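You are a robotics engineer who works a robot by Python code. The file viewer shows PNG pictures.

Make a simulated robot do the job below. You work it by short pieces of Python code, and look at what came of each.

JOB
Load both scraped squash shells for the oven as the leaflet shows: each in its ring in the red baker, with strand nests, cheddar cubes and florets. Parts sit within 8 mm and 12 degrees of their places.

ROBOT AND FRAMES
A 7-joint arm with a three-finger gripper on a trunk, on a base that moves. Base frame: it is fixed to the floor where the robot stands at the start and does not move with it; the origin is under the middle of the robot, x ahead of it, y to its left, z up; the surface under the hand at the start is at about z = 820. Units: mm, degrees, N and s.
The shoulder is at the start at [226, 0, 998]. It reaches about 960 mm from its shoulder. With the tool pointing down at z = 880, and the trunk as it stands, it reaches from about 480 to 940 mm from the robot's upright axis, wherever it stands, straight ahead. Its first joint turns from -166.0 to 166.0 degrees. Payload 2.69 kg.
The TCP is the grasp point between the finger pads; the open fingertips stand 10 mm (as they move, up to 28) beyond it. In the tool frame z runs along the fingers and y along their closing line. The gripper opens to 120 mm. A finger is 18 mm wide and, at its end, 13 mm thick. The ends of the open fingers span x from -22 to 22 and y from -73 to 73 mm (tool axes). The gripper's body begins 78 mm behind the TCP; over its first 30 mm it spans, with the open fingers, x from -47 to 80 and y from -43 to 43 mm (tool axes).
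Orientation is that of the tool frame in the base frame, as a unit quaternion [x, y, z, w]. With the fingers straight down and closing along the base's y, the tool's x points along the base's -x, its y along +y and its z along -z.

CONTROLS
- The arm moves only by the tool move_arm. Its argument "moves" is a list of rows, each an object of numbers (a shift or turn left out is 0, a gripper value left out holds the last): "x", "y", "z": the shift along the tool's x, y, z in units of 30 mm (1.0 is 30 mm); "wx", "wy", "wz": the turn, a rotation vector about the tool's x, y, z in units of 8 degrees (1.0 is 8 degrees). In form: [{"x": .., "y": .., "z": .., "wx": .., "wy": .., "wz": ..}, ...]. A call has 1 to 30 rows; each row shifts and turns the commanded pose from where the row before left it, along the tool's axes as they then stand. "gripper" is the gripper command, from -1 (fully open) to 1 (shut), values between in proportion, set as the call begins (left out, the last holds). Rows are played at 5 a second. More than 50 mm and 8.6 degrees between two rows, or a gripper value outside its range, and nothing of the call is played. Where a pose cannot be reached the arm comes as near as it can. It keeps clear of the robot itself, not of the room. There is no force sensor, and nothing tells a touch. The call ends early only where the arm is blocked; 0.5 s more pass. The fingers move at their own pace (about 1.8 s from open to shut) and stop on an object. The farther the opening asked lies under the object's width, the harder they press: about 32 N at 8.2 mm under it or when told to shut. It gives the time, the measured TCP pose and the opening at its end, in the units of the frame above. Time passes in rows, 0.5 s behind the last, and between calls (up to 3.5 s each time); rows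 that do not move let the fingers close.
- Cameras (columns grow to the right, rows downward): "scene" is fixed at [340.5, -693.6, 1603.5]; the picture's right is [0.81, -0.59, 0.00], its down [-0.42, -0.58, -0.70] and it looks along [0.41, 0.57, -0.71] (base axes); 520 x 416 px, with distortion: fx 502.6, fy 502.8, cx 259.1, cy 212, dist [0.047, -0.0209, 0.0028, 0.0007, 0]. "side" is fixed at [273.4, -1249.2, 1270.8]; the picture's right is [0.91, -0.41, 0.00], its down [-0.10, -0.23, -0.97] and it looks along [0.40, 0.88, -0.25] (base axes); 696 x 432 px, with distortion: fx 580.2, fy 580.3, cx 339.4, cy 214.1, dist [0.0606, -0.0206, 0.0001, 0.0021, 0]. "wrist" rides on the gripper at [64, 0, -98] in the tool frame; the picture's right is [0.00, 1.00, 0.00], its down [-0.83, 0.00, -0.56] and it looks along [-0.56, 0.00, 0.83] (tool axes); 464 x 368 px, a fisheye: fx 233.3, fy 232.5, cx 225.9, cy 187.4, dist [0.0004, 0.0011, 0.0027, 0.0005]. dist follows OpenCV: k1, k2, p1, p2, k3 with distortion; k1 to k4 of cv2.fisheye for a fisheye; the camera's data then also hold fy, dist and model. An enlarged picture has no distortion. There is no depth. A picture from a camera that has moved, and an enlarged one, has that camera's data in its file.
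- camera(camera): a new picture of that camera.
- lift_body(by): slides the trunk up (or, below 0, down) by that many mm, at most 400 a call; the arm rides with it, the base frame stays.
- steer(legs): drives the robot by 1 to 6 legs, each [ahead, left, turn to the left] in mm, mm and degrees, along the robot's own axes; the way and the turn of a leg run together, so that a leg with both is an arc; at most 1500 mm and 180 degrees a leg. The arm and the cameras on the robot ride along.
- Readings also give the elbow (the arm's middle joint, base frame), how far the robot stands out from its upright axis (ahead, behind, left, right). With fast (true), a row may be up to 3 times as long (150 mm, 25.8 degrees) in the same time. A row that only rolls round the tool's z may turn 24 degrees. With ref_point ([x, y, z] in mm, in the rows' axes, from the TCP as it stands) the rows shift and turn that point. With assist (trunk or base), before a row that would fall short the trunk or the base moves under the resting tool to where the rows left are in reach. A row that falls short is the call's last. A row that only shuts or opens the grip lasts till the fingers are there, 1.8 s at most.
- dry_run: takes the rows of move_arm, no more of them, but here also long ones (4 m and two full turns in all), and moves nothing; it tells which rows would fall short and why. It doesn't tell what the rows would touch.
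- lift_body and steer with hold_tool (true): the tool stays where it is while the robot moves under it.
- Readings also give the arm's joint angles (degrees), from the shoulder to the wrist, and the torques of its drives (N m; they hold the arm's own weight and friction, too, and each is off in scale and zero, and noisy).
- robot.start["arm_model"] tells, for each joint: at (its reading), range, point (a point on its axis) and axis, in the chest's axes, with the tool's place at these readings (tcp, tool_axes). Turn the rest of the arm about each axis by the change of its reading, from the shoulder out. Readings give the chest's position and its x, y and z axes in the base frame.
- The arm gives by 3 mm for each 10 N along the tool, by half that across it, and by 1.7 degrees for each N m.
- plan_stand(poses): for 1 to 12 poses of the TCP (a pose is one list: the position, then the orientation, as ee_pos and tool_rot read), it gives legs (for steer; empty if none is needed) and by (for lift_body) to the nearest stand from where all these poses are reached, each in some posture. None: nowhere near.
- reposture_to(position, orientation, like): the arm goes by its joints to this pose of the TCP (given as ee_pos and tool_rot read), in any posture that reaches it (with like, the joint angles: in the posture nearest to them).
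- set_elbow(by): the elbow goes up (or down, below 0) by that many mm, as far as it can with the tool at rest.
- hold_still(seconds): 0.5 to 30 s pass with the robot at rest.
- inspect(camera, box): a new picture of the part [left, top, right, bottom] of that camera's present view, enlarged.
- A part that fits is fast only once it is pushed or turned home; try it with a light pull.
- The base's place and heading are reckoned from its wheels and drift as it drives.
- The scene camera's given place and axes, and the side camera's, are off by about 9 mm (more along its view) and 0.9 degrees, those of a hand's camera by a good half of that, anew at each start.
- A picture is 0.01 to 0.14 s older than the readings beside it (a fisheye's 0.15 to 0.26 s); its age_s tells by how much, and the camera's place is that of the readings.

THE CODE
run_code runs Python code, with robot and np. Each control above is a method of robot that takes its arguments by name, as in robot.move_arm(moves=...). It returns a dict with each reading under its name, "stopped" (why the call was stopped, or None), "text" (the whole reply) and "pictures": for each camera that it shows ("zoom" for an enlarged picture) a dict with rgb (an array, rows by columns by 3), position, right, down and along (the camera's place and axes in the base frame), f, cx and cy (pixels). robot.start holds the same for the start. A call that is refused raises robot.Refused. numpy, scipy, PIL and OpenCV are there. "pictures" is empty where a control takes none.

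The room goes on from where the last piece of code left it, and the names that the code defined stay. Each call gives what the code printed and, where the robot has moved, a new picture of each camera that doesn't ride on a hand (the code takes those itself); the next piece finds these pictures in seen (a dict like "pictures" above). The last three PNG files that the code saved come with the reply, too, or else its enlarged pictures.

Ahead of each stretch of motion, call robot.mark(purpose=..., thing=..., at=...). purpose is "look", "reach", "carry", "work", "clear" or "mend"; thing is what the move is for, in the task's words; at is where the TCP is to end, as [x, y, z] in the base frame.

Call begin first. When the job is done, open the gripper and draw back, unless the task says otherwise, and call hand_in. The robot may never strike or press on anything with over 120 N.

Request:
begin()

```text
The code runs in /workdir/runs/start0.
t: 0.0
ee_pos: [572.9, -37.8, 1078.8]
tool_rot: [0.0, 1.0, -0.001, -0.001]
grip_width: 120.1
joint angles: [-55.5, 111.7, 52.7, 109.9, 53.9, 113.8, 110.4]
joint torques: [0.29, 11.57, -7.5, -4.05, 0.09, 0.2, 0.04]
elbow: [433.8, 253.0, 1152.0]
trunk travel left (down, up): [-575.0, 38.0]
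robot x, y, heading: [3.6, -0.1, -0.3]
stands out: [620.0, 306.0, 322.0, 306.0]
chest position: [125.5, -0.1, 998.4]
chest axes: [[1.0, 0.0, 0.0], [0.0, 1.0, 0.0], [0.0, 0.0, 1.0]]
at 0 s; pictures: scene, side
```

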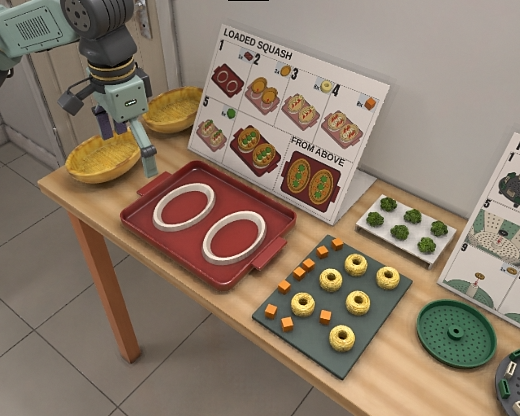

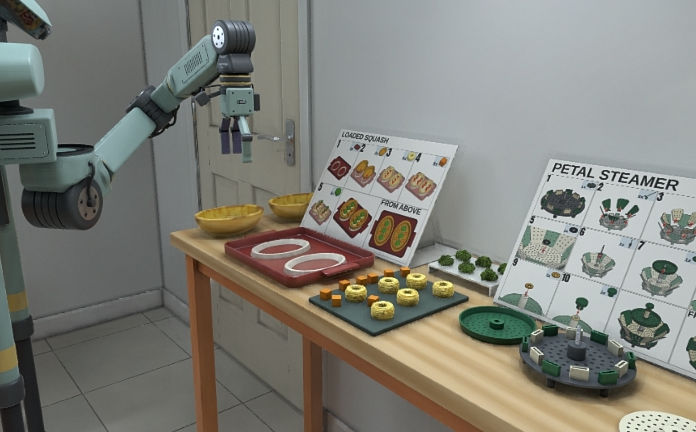

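```python
from PIL import Image
import cv2, json
def save(p,name,scale=1):
    im=Image.fromarray(np.asarray(p['rgb']).astype(np.uint8))
    if scale!=1: im=im.resize((int(im.width*scale),int(im.height*scale)),Image.LANCZOS)
    im.save(name)
print(robot.start.keys())
print({k:v for k,v in robot.start.items() if k!='pictures'})
r=robot.inspect(camera='scene',box=[185,15,395,225]); 
z=r['pictures']['zoom']; print({k:(v if k!='rgb' else v.shape) for k,v in z.items()}); save(z,'a.png')
r=robot.inspect(camera='side',box=[295,120,465,275]); save(r['pictures']['zoom'],'b.png')
r=robot.camera(camera='wrist'); z=r['pictures']['wrist']; save(z,'c.png',2);print({k:(v if k!='rgb' else v.shape) for k,v in z.items()})
```

```text
dict_keys(['stopped', 'text', 't', 'ee_pos', 'tool_rot', 'grip_width', 'joint angles', 'joint torques', 'elbow', 'trunk travel left (down, up)', 'robot x, y, heading', 'stands out', 'chest position', 'chest axes', 'pictures', 'arm_model'])
{'stopped': None, 'text': 't: 0.0\nee_pos: [572.9, -37.8, 1078.8]\ntool_rot: [0.0, 1.0, -0.001, -0.001]\ngrip_width: 120.1\njoint angles: [-55.5, 111.7, 52.7, 109.9, 53.9, 113.8, 110.4]\njoint torques: [0.29, 11.57, -7.5, -4.05, 0.09, 0.2, 0.04]\nelbow: [433.8, 253.0, 1152.0]\ntrunk travel left (down, up): [-575.0, 38.0]\nrobot x, y, heading: [3.6, -0.1, -0.3]\nstands out: [620.0, 306.0, 322.0, 306.0]\nchest position: [125.5, -0.1, 998.4]\nchest axes: [[1.0, 0.0, 0.0], [0.0, 1.0, 0.0], [0.0, 0.0, 1.0]]', 't': 0.0, 'ee_pos': [572.9, -37.8, 1078.8], 'tool_rot': [0.0, 1.0, -0.001, -0.001], 'grip_width': 120.1, 'joint angles': [-55.5, 111.7, 52.7, 109.9, 53.9, 113.8, 110.4], 'joint torques': [0.29, 11.57, -7.5, -4.05, 0.09, 0.2, 0.04], 'elbow': [433.8, 253.0, 1152.0], 'trunk travel left (down, up)': [-575.0, 38.0], 'robot x,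 y, heading': [3.6, -0.1, -0.3], 'stands out': [620.0, 306.0, 322.0, 306.0], 'chest position': [125.5, -0.1, 998.4], 'chest axes': [[1.0, 0.0, 0.0], [0.0, 1.0, 0.0], [0.0, 0.0, 1.0]], 'arm_model': {'at': [-55.49, 111.7, 52.72, 109.87, 53.92, 113.77, 110.41], 'range': [[-164.0, 164.0], [-66.0, 124.0], [-147.0, 147.0], [2.0, 147.0], [-164.0, 164.0], [-115.0, 115.0], [-172.0, 172.0]], 'point': [[100.0, 0.0, 100.0], [100.0, 0.0, 0.0], [156.9, 82.7, 39.9], [308.2, 253.2, 152.9], [368.7, 172.2, 218.5], [446.6, -37.8, 317.3], [446.6, -37.8, 247.3]], 'axis': [[0.0, 0.0, -1.0], [0.824, -0.5665, 0.0], [0.5264, 0.7657, 0.3697], [0.6658, -0.1008, -0.7393], [0.3184, -0.8577, 0.4036], [0.9375, 0.3481, 0.0002], [0.0004, -0.0005, -1.0]], 'slides': [False, False, False, False, False, False, False], 'tcp': [446.7, -37.9, 81.9], 'tool_axes': [[-1.0, 0.0007, -0.0004], [0.0007, 1.0, -0.0005], [0.0004, -0.0005, -1.0]]}}
{'position': array([ 340.5, -693.6, 1603.5]), 'right': array([ 0.8066, -0.5911,  0.    ]), 'down': array([-0.4216, -0.5752, -0.701 ]), 'along': array([ 0.4144,  0.5654, -0.7132]), 'f': 1002.7, 'cx': 198.7, 'cy': 391.3, 'age_s': 0.042, 'rgb': (417, 520, 3)}
{'position': array([ 506.7,  -37.6, 1177.6]), 'right': array([-0.0038,  1.    , -0.0011]), 'down': array([0.8312, 0.0037, 0.5559]), 'along': array([ 0.5559,  0.0012, -0.8312]), 'f': 233.3, 'cx': 225.9, 'cy': 187.4, 'fy': 232.5, 'dist': array([0.0004, 0.0011, 0.0027, 0.0005]), 'model': 'fisheye', 'age_s': 0.187, 'rgb': (368, 464, 3)}
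at 0 s; pictures: a.png, b.png, c.png
```

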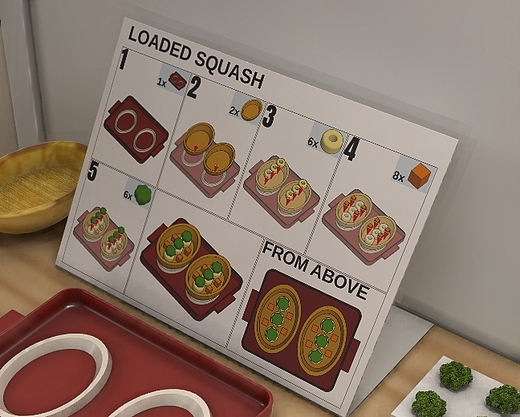

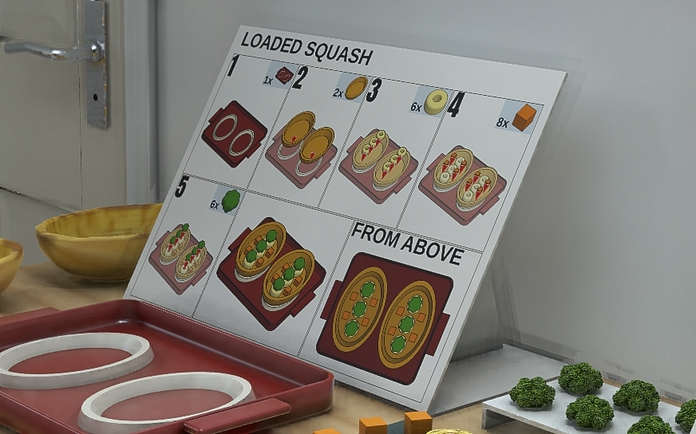

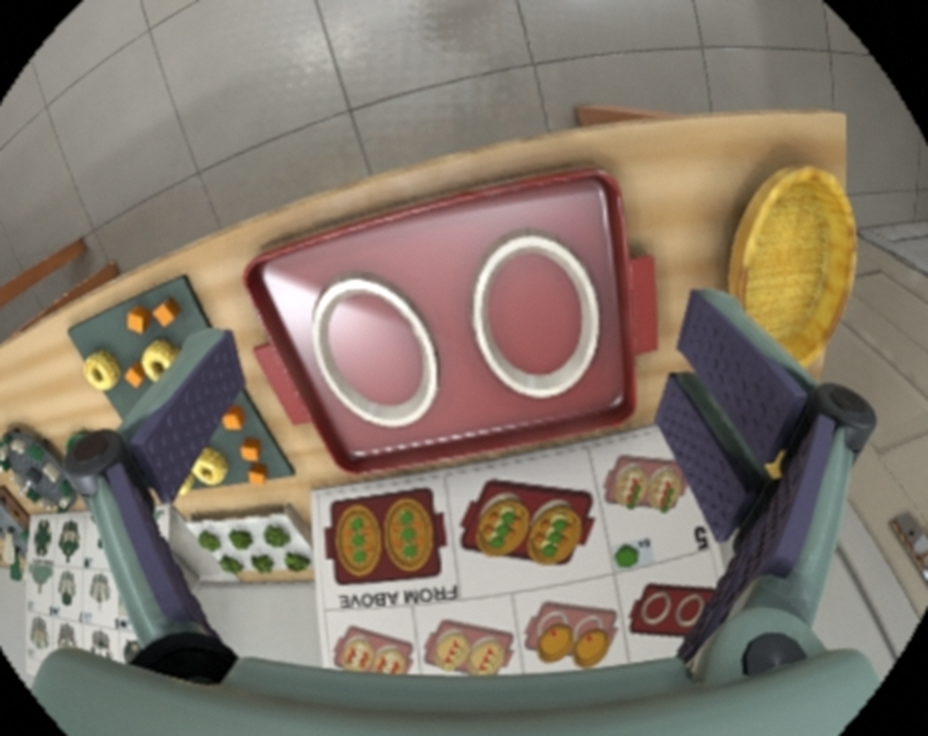

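```python
def zoom(cam,box,name=None,scale=1):
    r=robot.inspect(camera=cam,box=box); z=r['pictures']['zoom']
    if name: save(z,name,scale)
    return z
W0=z
z1=zoom('scene',[272,140,352,215],'a.png',2)
z2=zoom('side',[360,200,430,265],'b.png',2)
z3=zoom('scene',[222,115,292,185],'c.png',2)
print(z1['rgb'].shape,z2['rgb'].shape,z1['f'],z2['f'])
```

```text
(417, 520, 3) (434, 696, 3) 2796.4 3875.8
at 0 s; pictures: a.png, b.png, c.png
```

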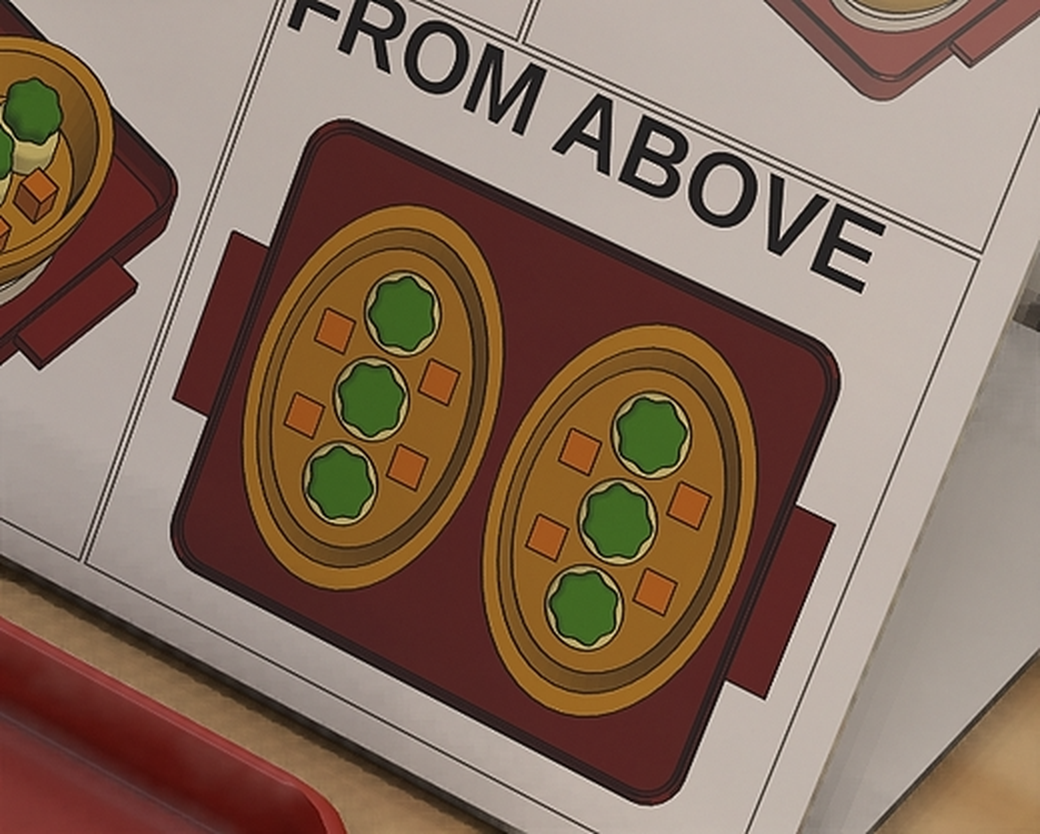

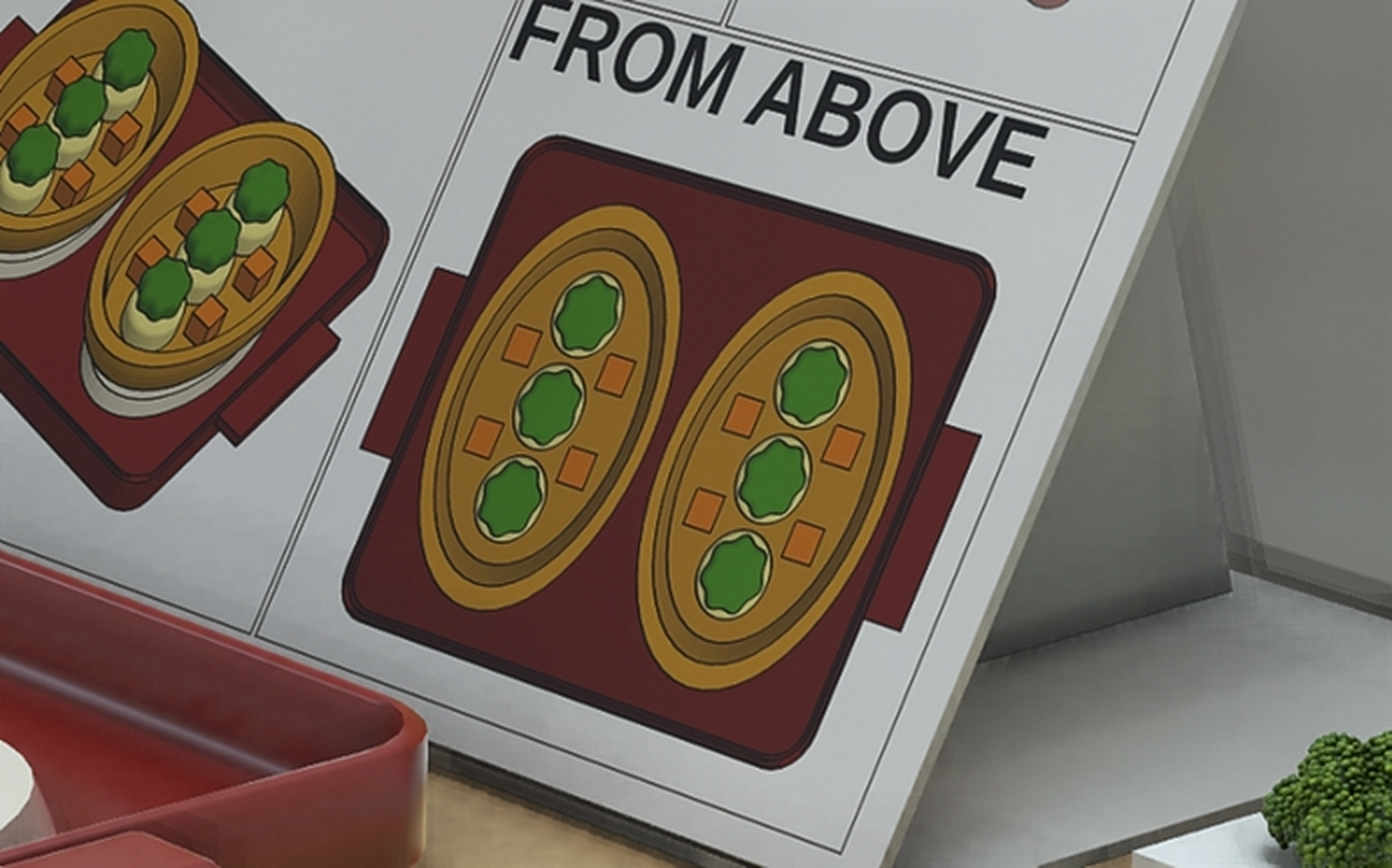

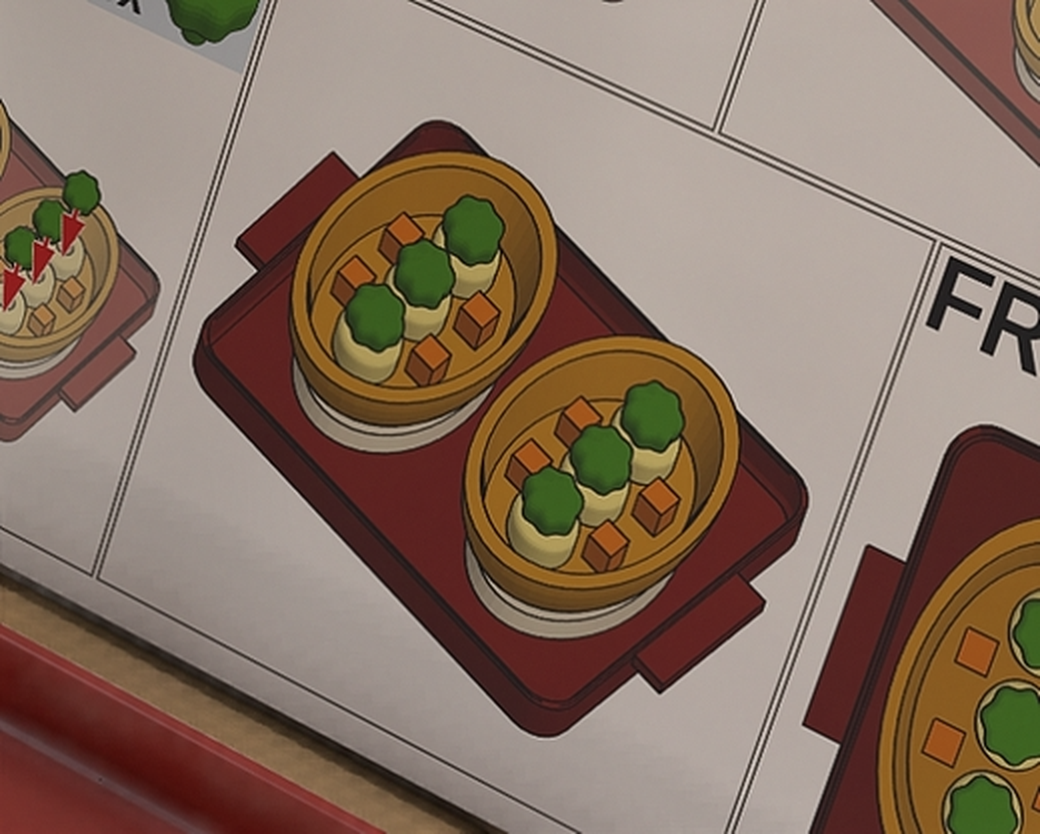

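```python
zoom('scene',[205,40,300,120],'a.png',2)
zoom('scene',[280,75,380,160],'b.png',2)
zoom('scene',[188,90,258,160],'c.png',2)
```

```text
at 0 s; pictures: a.png, b.png, c.png
```

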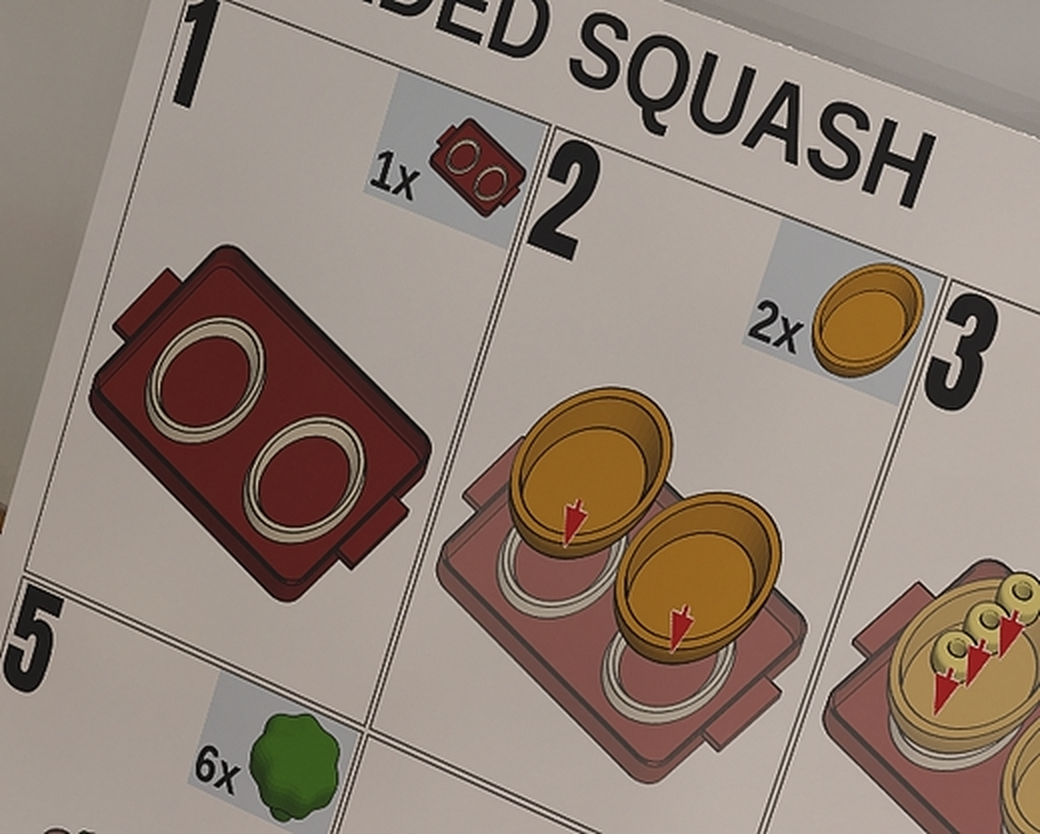

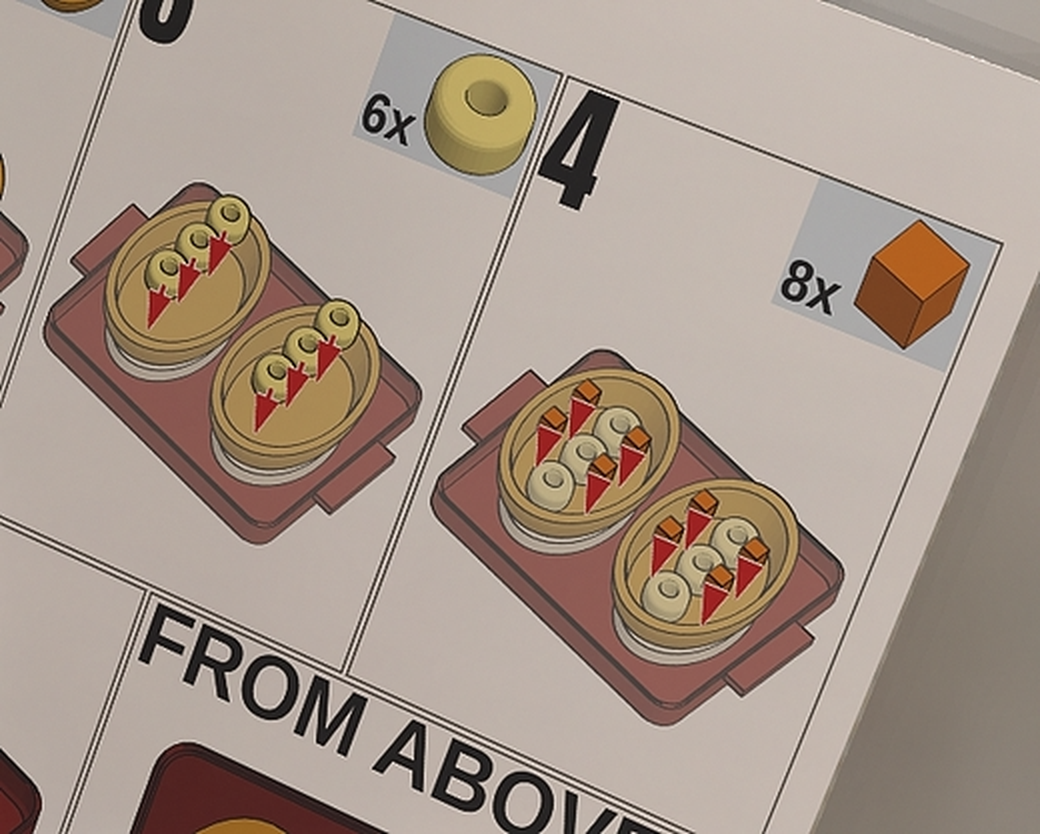

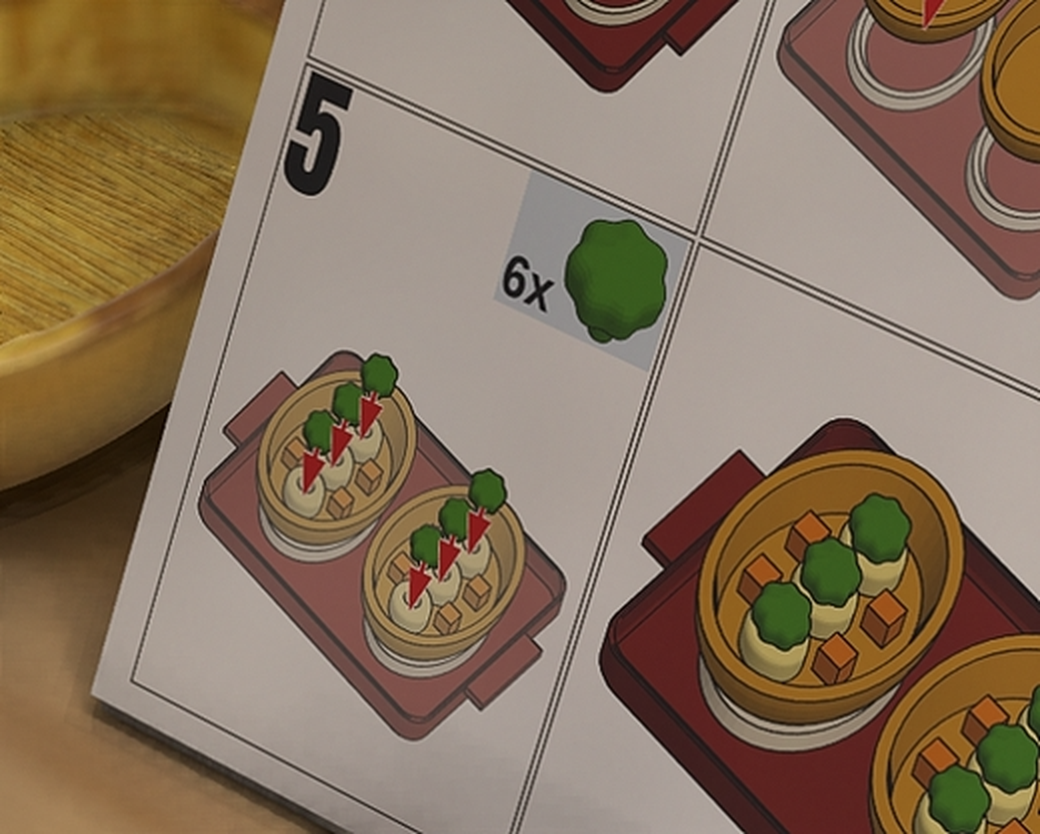

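```python
ZS_shell=zoom('scene',[55,75,215,195],'a.png',2)
ZS_board=zoom('scene',[245,225,420,385],'b.png',2)
ZS_flor=zoom('scene',[350,185,462,275],'c.png',2)
```

```text
at 0 s; pictures: a.png, b.png, c.png
```

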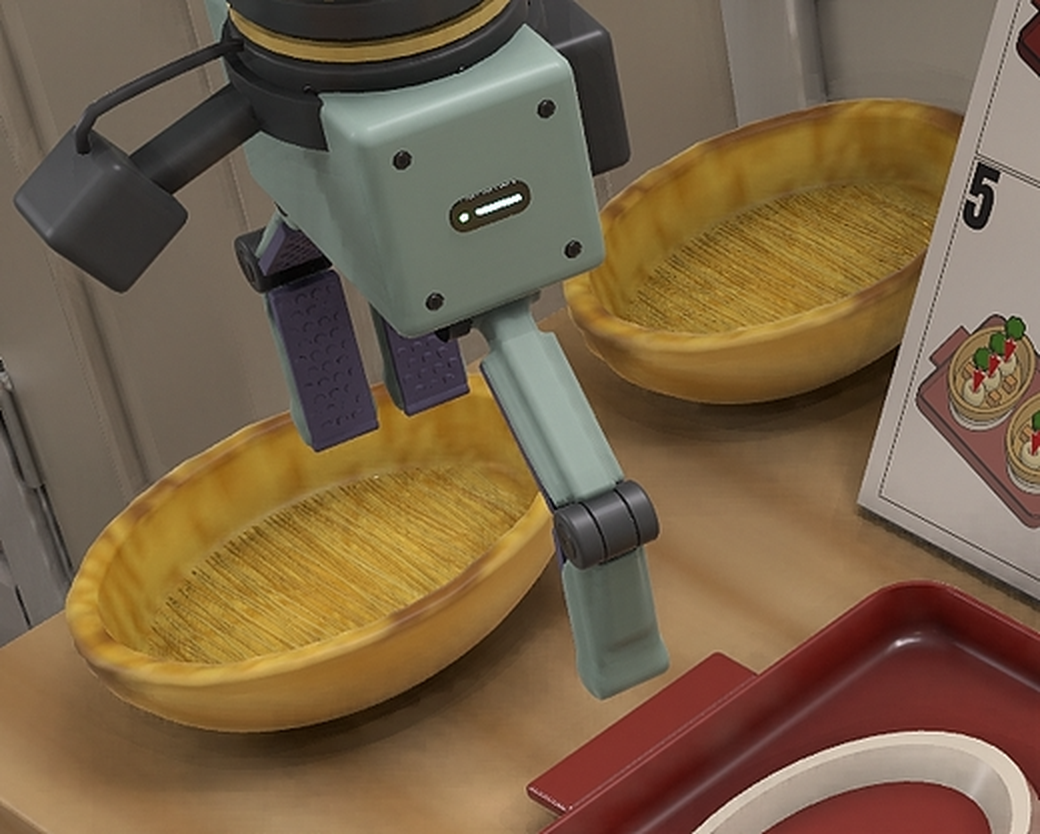

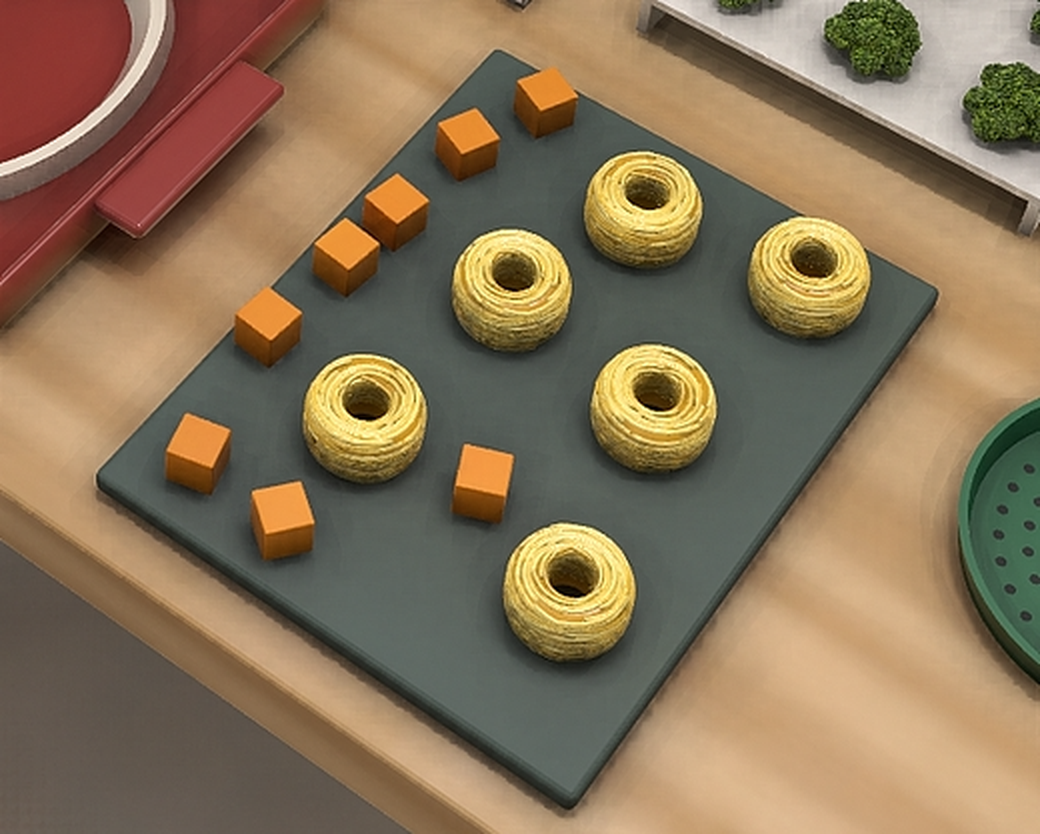

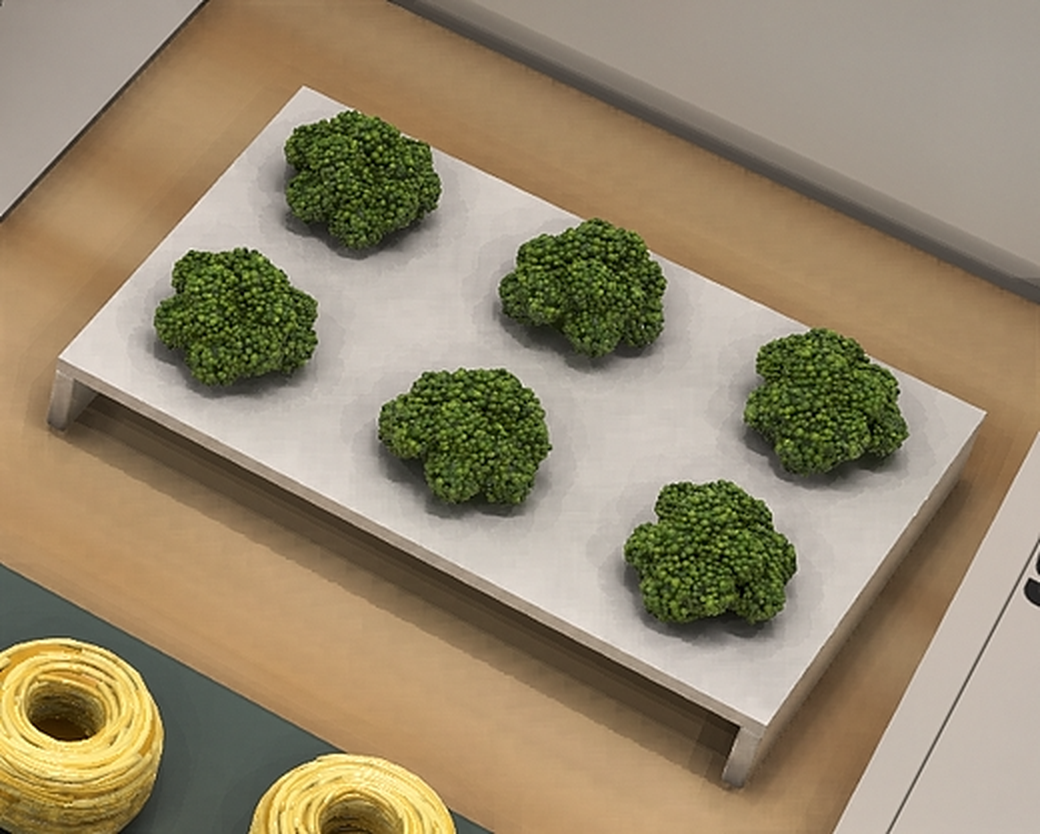

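```python
ZD_shell=zoom('side',[185,175,325,255],'a.png',2)
ZD_board=zoom('side',[300,250,475,345],'b.png',2)
ZD_flor=zoom('side',[420,235,520,300],'c.png',2)
```

```text
at 0 s; pictures: a.png, b.png, c.png
```

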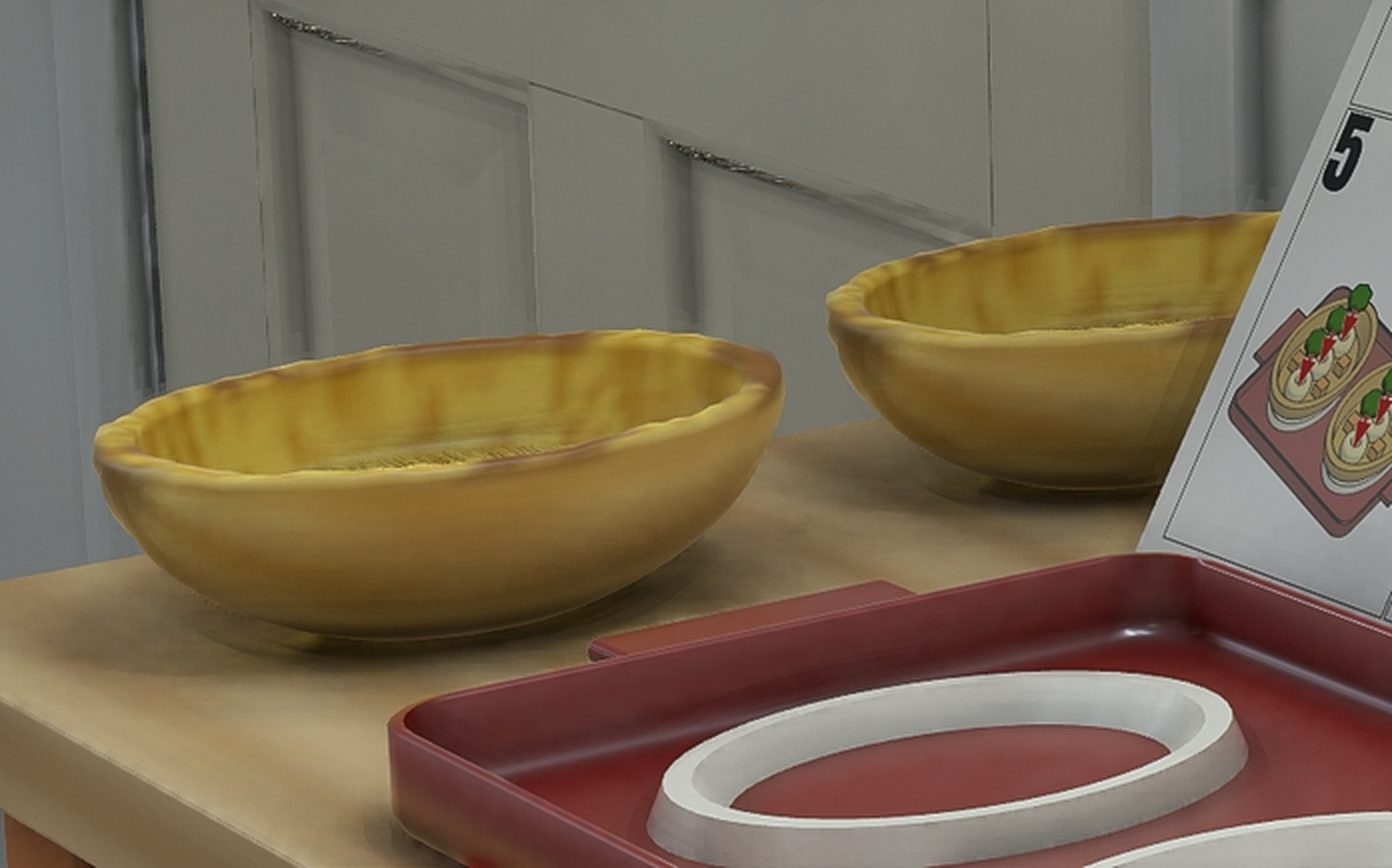

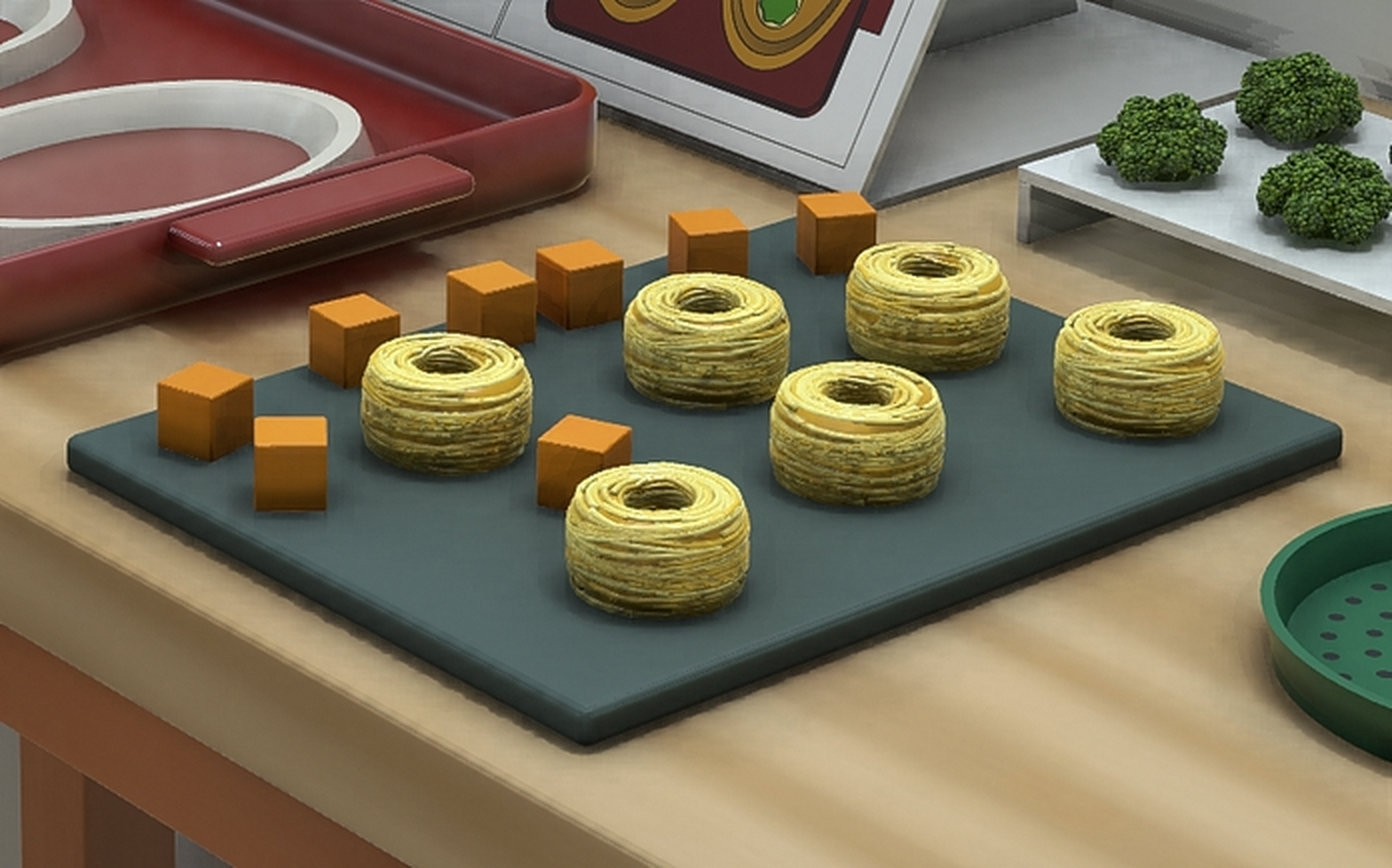

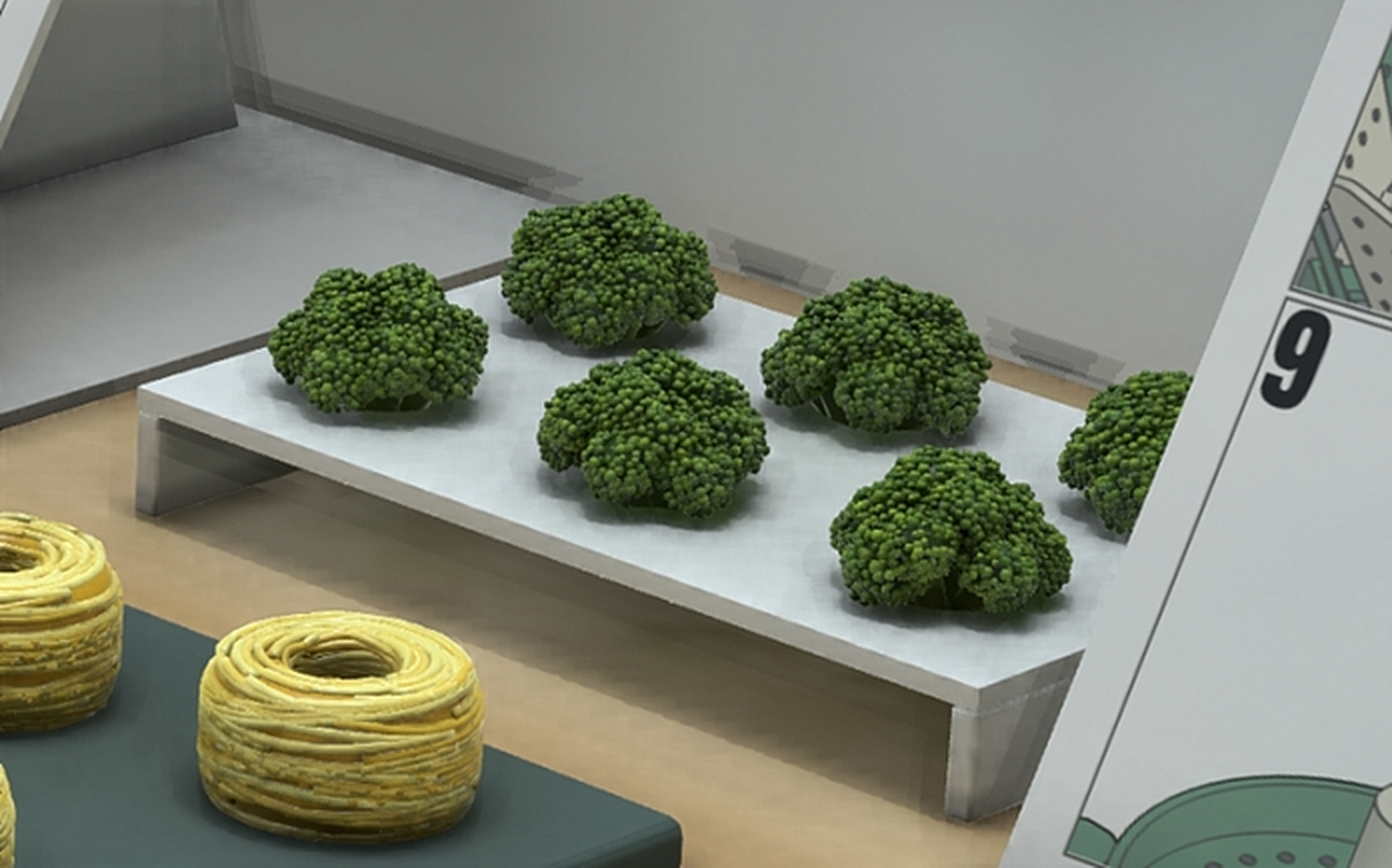

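```python
def info(z): print({k:(v if k!='rgb' else v.shape) for k,v in z.items()})
W_a=zoom('wrist',[115,75,335,245],'a.png',2); info(W_a)
W_b=zoom('wrist',[25,130,160,260],'b.png',2); info(W_b)
W_c=zoom('wrist',[330,50,450,200],'c.png',2); info(W_c)
info(ZS_board); info(ZD_board)
```

```text
{'position': array([ 506.7,  -37.6, 1177.6]), 'right': array([-0.0038,  1.    , -0.0011]), 'down': array([0.8312, 0.0037, 0.5559]), 'along': array([ 0.5559,  0.0012, -0.8312]), 'f': 415.4, 'cx': 234.0, 'cy': 293.9, 'age_s': 0.187, 'rgb': (464, 464, 3)}
{'position': array([ 506.7,  -37.6, 1177.6]), 'right': array([-0.0038,  1.    , -0.0011]), 'down': array([0.8312, 0.0037, 0.5559]), 'along': array([ 0.5559,  0.0012, -0.8312]), 'f': 500.3, 'cx': 609.0, 'cy': 207.0, 'age_s': 0.187, 'rgb': (464, 464, 3)}
{'position': array([ 506.7,  -37.6, 1177.6]), 'right': array([-0.0038,  1.    , -0.0011]), 'down': array([0.8312, 0.0037, 0.5559]), 'along': array([ 0.5559,  0.0012, -0.8312]), 'f': 364.9, 'cx': -174.9, 'cy': 413.7, 'age_s': 0.187, 'rgb': (464, 464, 3)}
{'position': array([ 340.5, -693.6, 1603.5]), 'right': array([ 0.8066, -0.5911,  0.    ]), 'down': array([-0.4216, -0.5752, -0.701 ]), 'along': array([ 0.4144,  0.5654, -0.7132]), 'f': 1321.7, 'cx': 68.0, 'cy': -33.8, 'age_s': 0.042, 'rgb': (417, 520, 3)}
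{'position': array([  273.4, -1249.2,  1270.8]), 'right': array([ 0.9109, -0.4126,  0.    ]), 'down': array([-0.1031, -0.2276, -0.9683]), 'along': array([ 0.3995,  0.882 , -0.2499]), 'f': 2316.4, 'cx': 157.2, 'cy': -114.9, 'age_s': 0.025, 'rgb': (434, 696, 3)}
at 0 s; pictures: a.png, b.png, c.png
```

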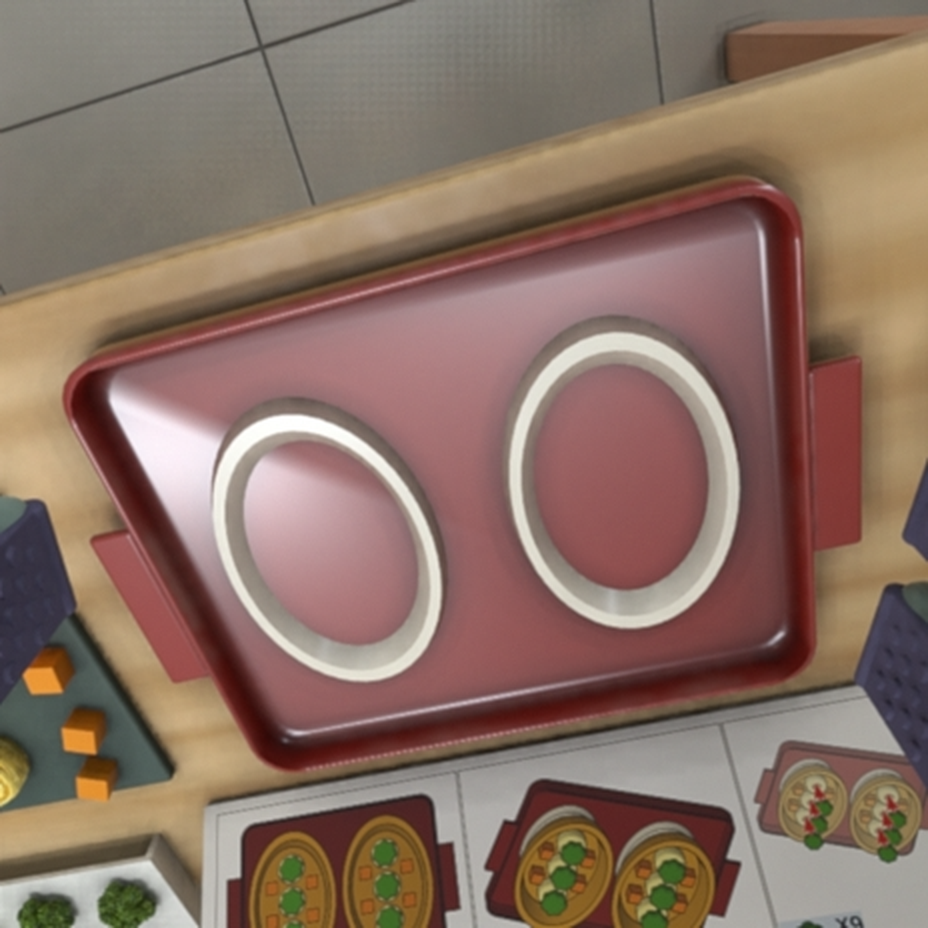

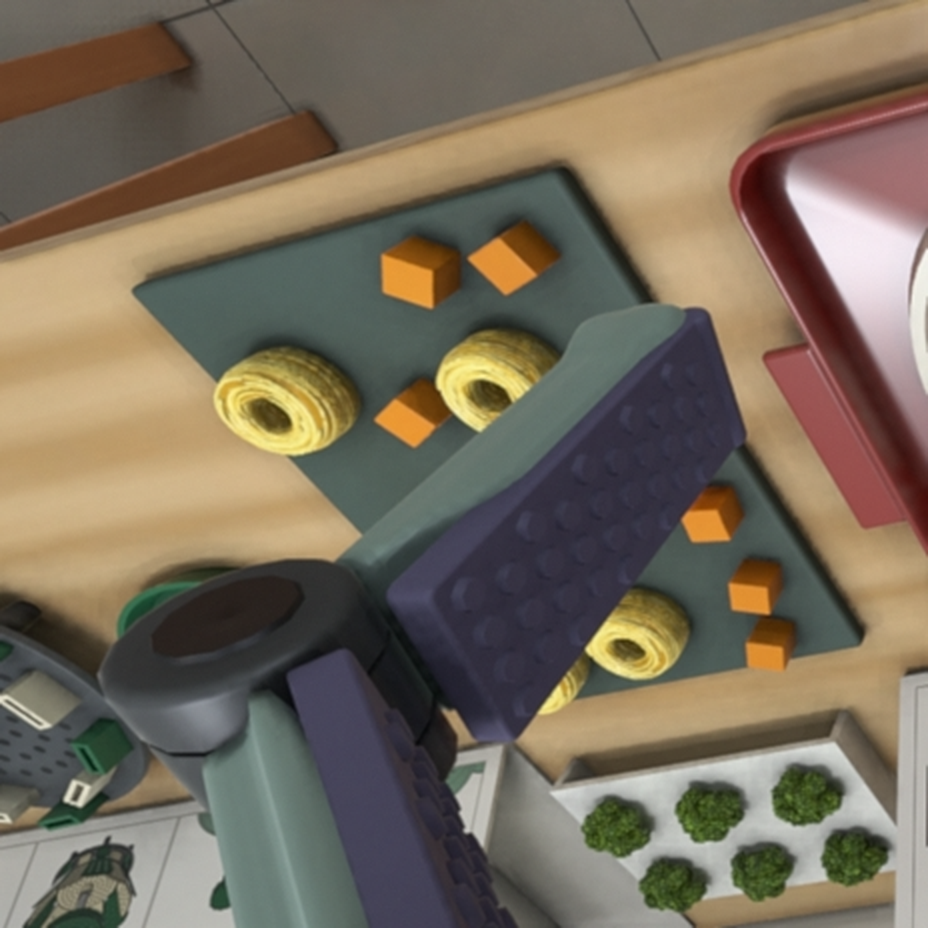

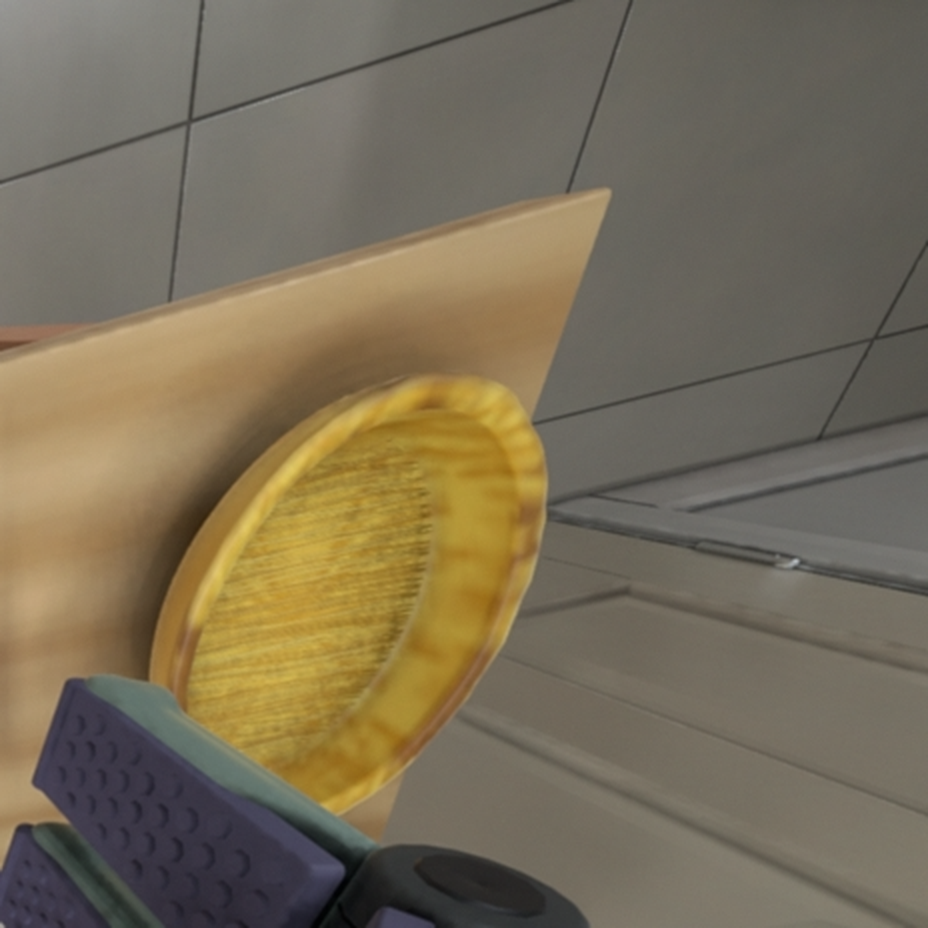

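```python
from scipy.spatial.transform import Rotation as Rot
from scipy.optimize import least_squares
np.set_printoptions(precision=2,suppress=True,linewidth=150)
def camR(p):
    R=np.array([p['right'],p['down'],p['along']],float).T
    U,S,V=np.linalg.svd(R); return U@V
def proj_c(p,Pc):
    Pc=np.atleast_2d(Pc)
    x=Pc[:,0]/Pc[:,2]; y=Pc[:,1]/Pc[:,2]
    fx=p['f']; fy=p.get('fy',fx)
    if p.get('model')=='fisheye':
        r=np.hypot(Pc[:,0],Pc[:,1]); th=np.arctan2(r,Pc[:,2]); k=p['dist']
        td=th*(1+k[0]*th**2+k[1]*th**4+k[2]*th**6+k[3]*th**8)
        s=td/np.maximum(r,1e-9); x=Pc[:,0]*s; y=Pc[:,1]*s
    elif 'dist' in p:
        k1,k2,p1,p2,k3=p['dist']; r2=x*x+y*y; d=1+k1*r2+k2*r2**2+k3*r2**3
        x,y=x*d+2*p1*x*y+p2*(r2+2*x*x), y*d+p1*(r2+2*y*y)+2*p2*x*y
    return np.c_[fx*x+p['cx'],fy*y+p['cy']]
def dirs_c(p,uv):
    uv=np.atleast_2d(np.array(uv,float))
    fx=p['f']; fy=p.get('fy',fx)
    x=(uv[:,0]-p['cx'])/fx; y=(uv[:,1]-p['cy'])/fy
    if p.get('model')=='fisheye':
        td=np.hypot(x,y); th=td.copy(); k=p['dist']
        for i in range(10): th=td/(1+k[0]*th**2+k[1]*th**4+k[2]*th**6+k[3]*th**8)
        s=np.sin(th)/np.maximum(td,1e-9); return np.c_[x*s,y*s,np.cos(th)]
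    if 'dist' in p:
        K=np.array([[fx,0,p['cx']],[0,fy,p['cy']],[0,0,1]])
        q=cv2.undistortPoints(uv.reshape(-1,1,2),K,np.array(p['dist'])).reshape(-1,2); x,y=q[:,0],q[:,1]
    d=np.c_[x,y,np.ones(len(x))]; return d/np.linalg.norm(d,axis=1)[:,None]
# corrections: rotation (deg, camera axes) and shift (mm, camera axes)
COR={'scene':np.zeros(6),'side':np.zeros(6),'wrist':np.zeros(6)}
def camname(p):
    if np.linalg.norm(np.array(p['position'])-[340.5,-693.6,1603.5])<1: return 'scene'
    if np.linalg.norm(np.array(p['position'])-[273.4,-1249.2,1270.8])<1: return 'side'
    return 'wrist'
def pose(p,cor=None):
    c=(cor or COR)[camname(p)]; R=camR(p)
    return np.array(p['position'],float)+R@c[3:], R@Rot.from_rotvec(np.radians(c[:3])).as_matrix()
def proj(p,P,cor=None):
    o,R=pose(p,cor); return proj_c(p,(np.atleast_2d(P)-o)@R)
def rays(p,uv,cor=None):
    o,R=pose(p,cor); return o,dirs_c(p,uv)@R.T
def onz(p,uv,z,cor=None):
    o,d=rays(p,uv,cor); return o+d*((z-o[2])/d[:,2])[:,None]
def tri(obs,cor=None):
    A=np.zeros((3,3));b=np.zeros(3);L=[]
    for p,uv in obs:
        o,d=rays(p,uv,cor); d=d[0]; M=np.eye(3)-np.outer(d,d); A+=M;b+=M@o;L.append((o,M))
    X=np.linalg.solve(A,b); return X,[round(np.linalg.norm(M@(X-o)),1) for o,M in L]
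def h(u,v,s=2): return ((u+.5)/s-.5,(v+.5)/s-.5)
def ortho(p,z,x0,x1,y0,y1,res=1.0,grid=50):
    # picture: up = +x, left = +y
    xs=np.arange(x1,x0,-res); ys=np.arange(y1,y0,-res)
    X,Y=np.meshgrid(xs,ys,indexing='ij'); P=np.c_[X.ravel(),Y.ravel(),np.full(X.size,z)]
    uv=proj(p,P).astype(np.float32).reshape(X.shape+(2,))
    im=cv2.remap(np.ascontiguousarray(p['rgb']).astype(np.uint8),uv[...,0],uv[...,1],cv2.INTER_CUBIC)
    if grid:
        for x in range(int(np.ceil(x0/grid)*grid),int(x1),grid):
            r=int(round((x1-x)/res)); cv2.line(im,(0,r),(12,r),(0,255,255),1); cv2.putText(im,str(x),(14,r+4),0,0.4,(0,255,255),1)
            for y in range(int(np.ceil(y0/grid)*grid),int(y1),grid):
                c=int(round((y1-y)/res)); cv2.drawMarker(im,(c,r),(0,255,255),cv2.MARKER_CROSS,5,1)
        for y in range(int(np.ceil(y0/grid)*grid),int(y1),grid):
            c=int(round((y1-y)/res)); cv2.putText(im,str(y),(c-15,12),0,0.4,(0,255,255),1)
    return im
S0=robot.start['pictures']['scene']; D0=robot.start['pictures']['side']
Image.fromarray(ortho(S0,820,400,1100,-700,500)).save('a.png')
Image.fromarray(ortho(W0,820,400,1100,-700,500)).save('b.png')
```

```text
at 0 s; pictures: a.png, b.png
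```

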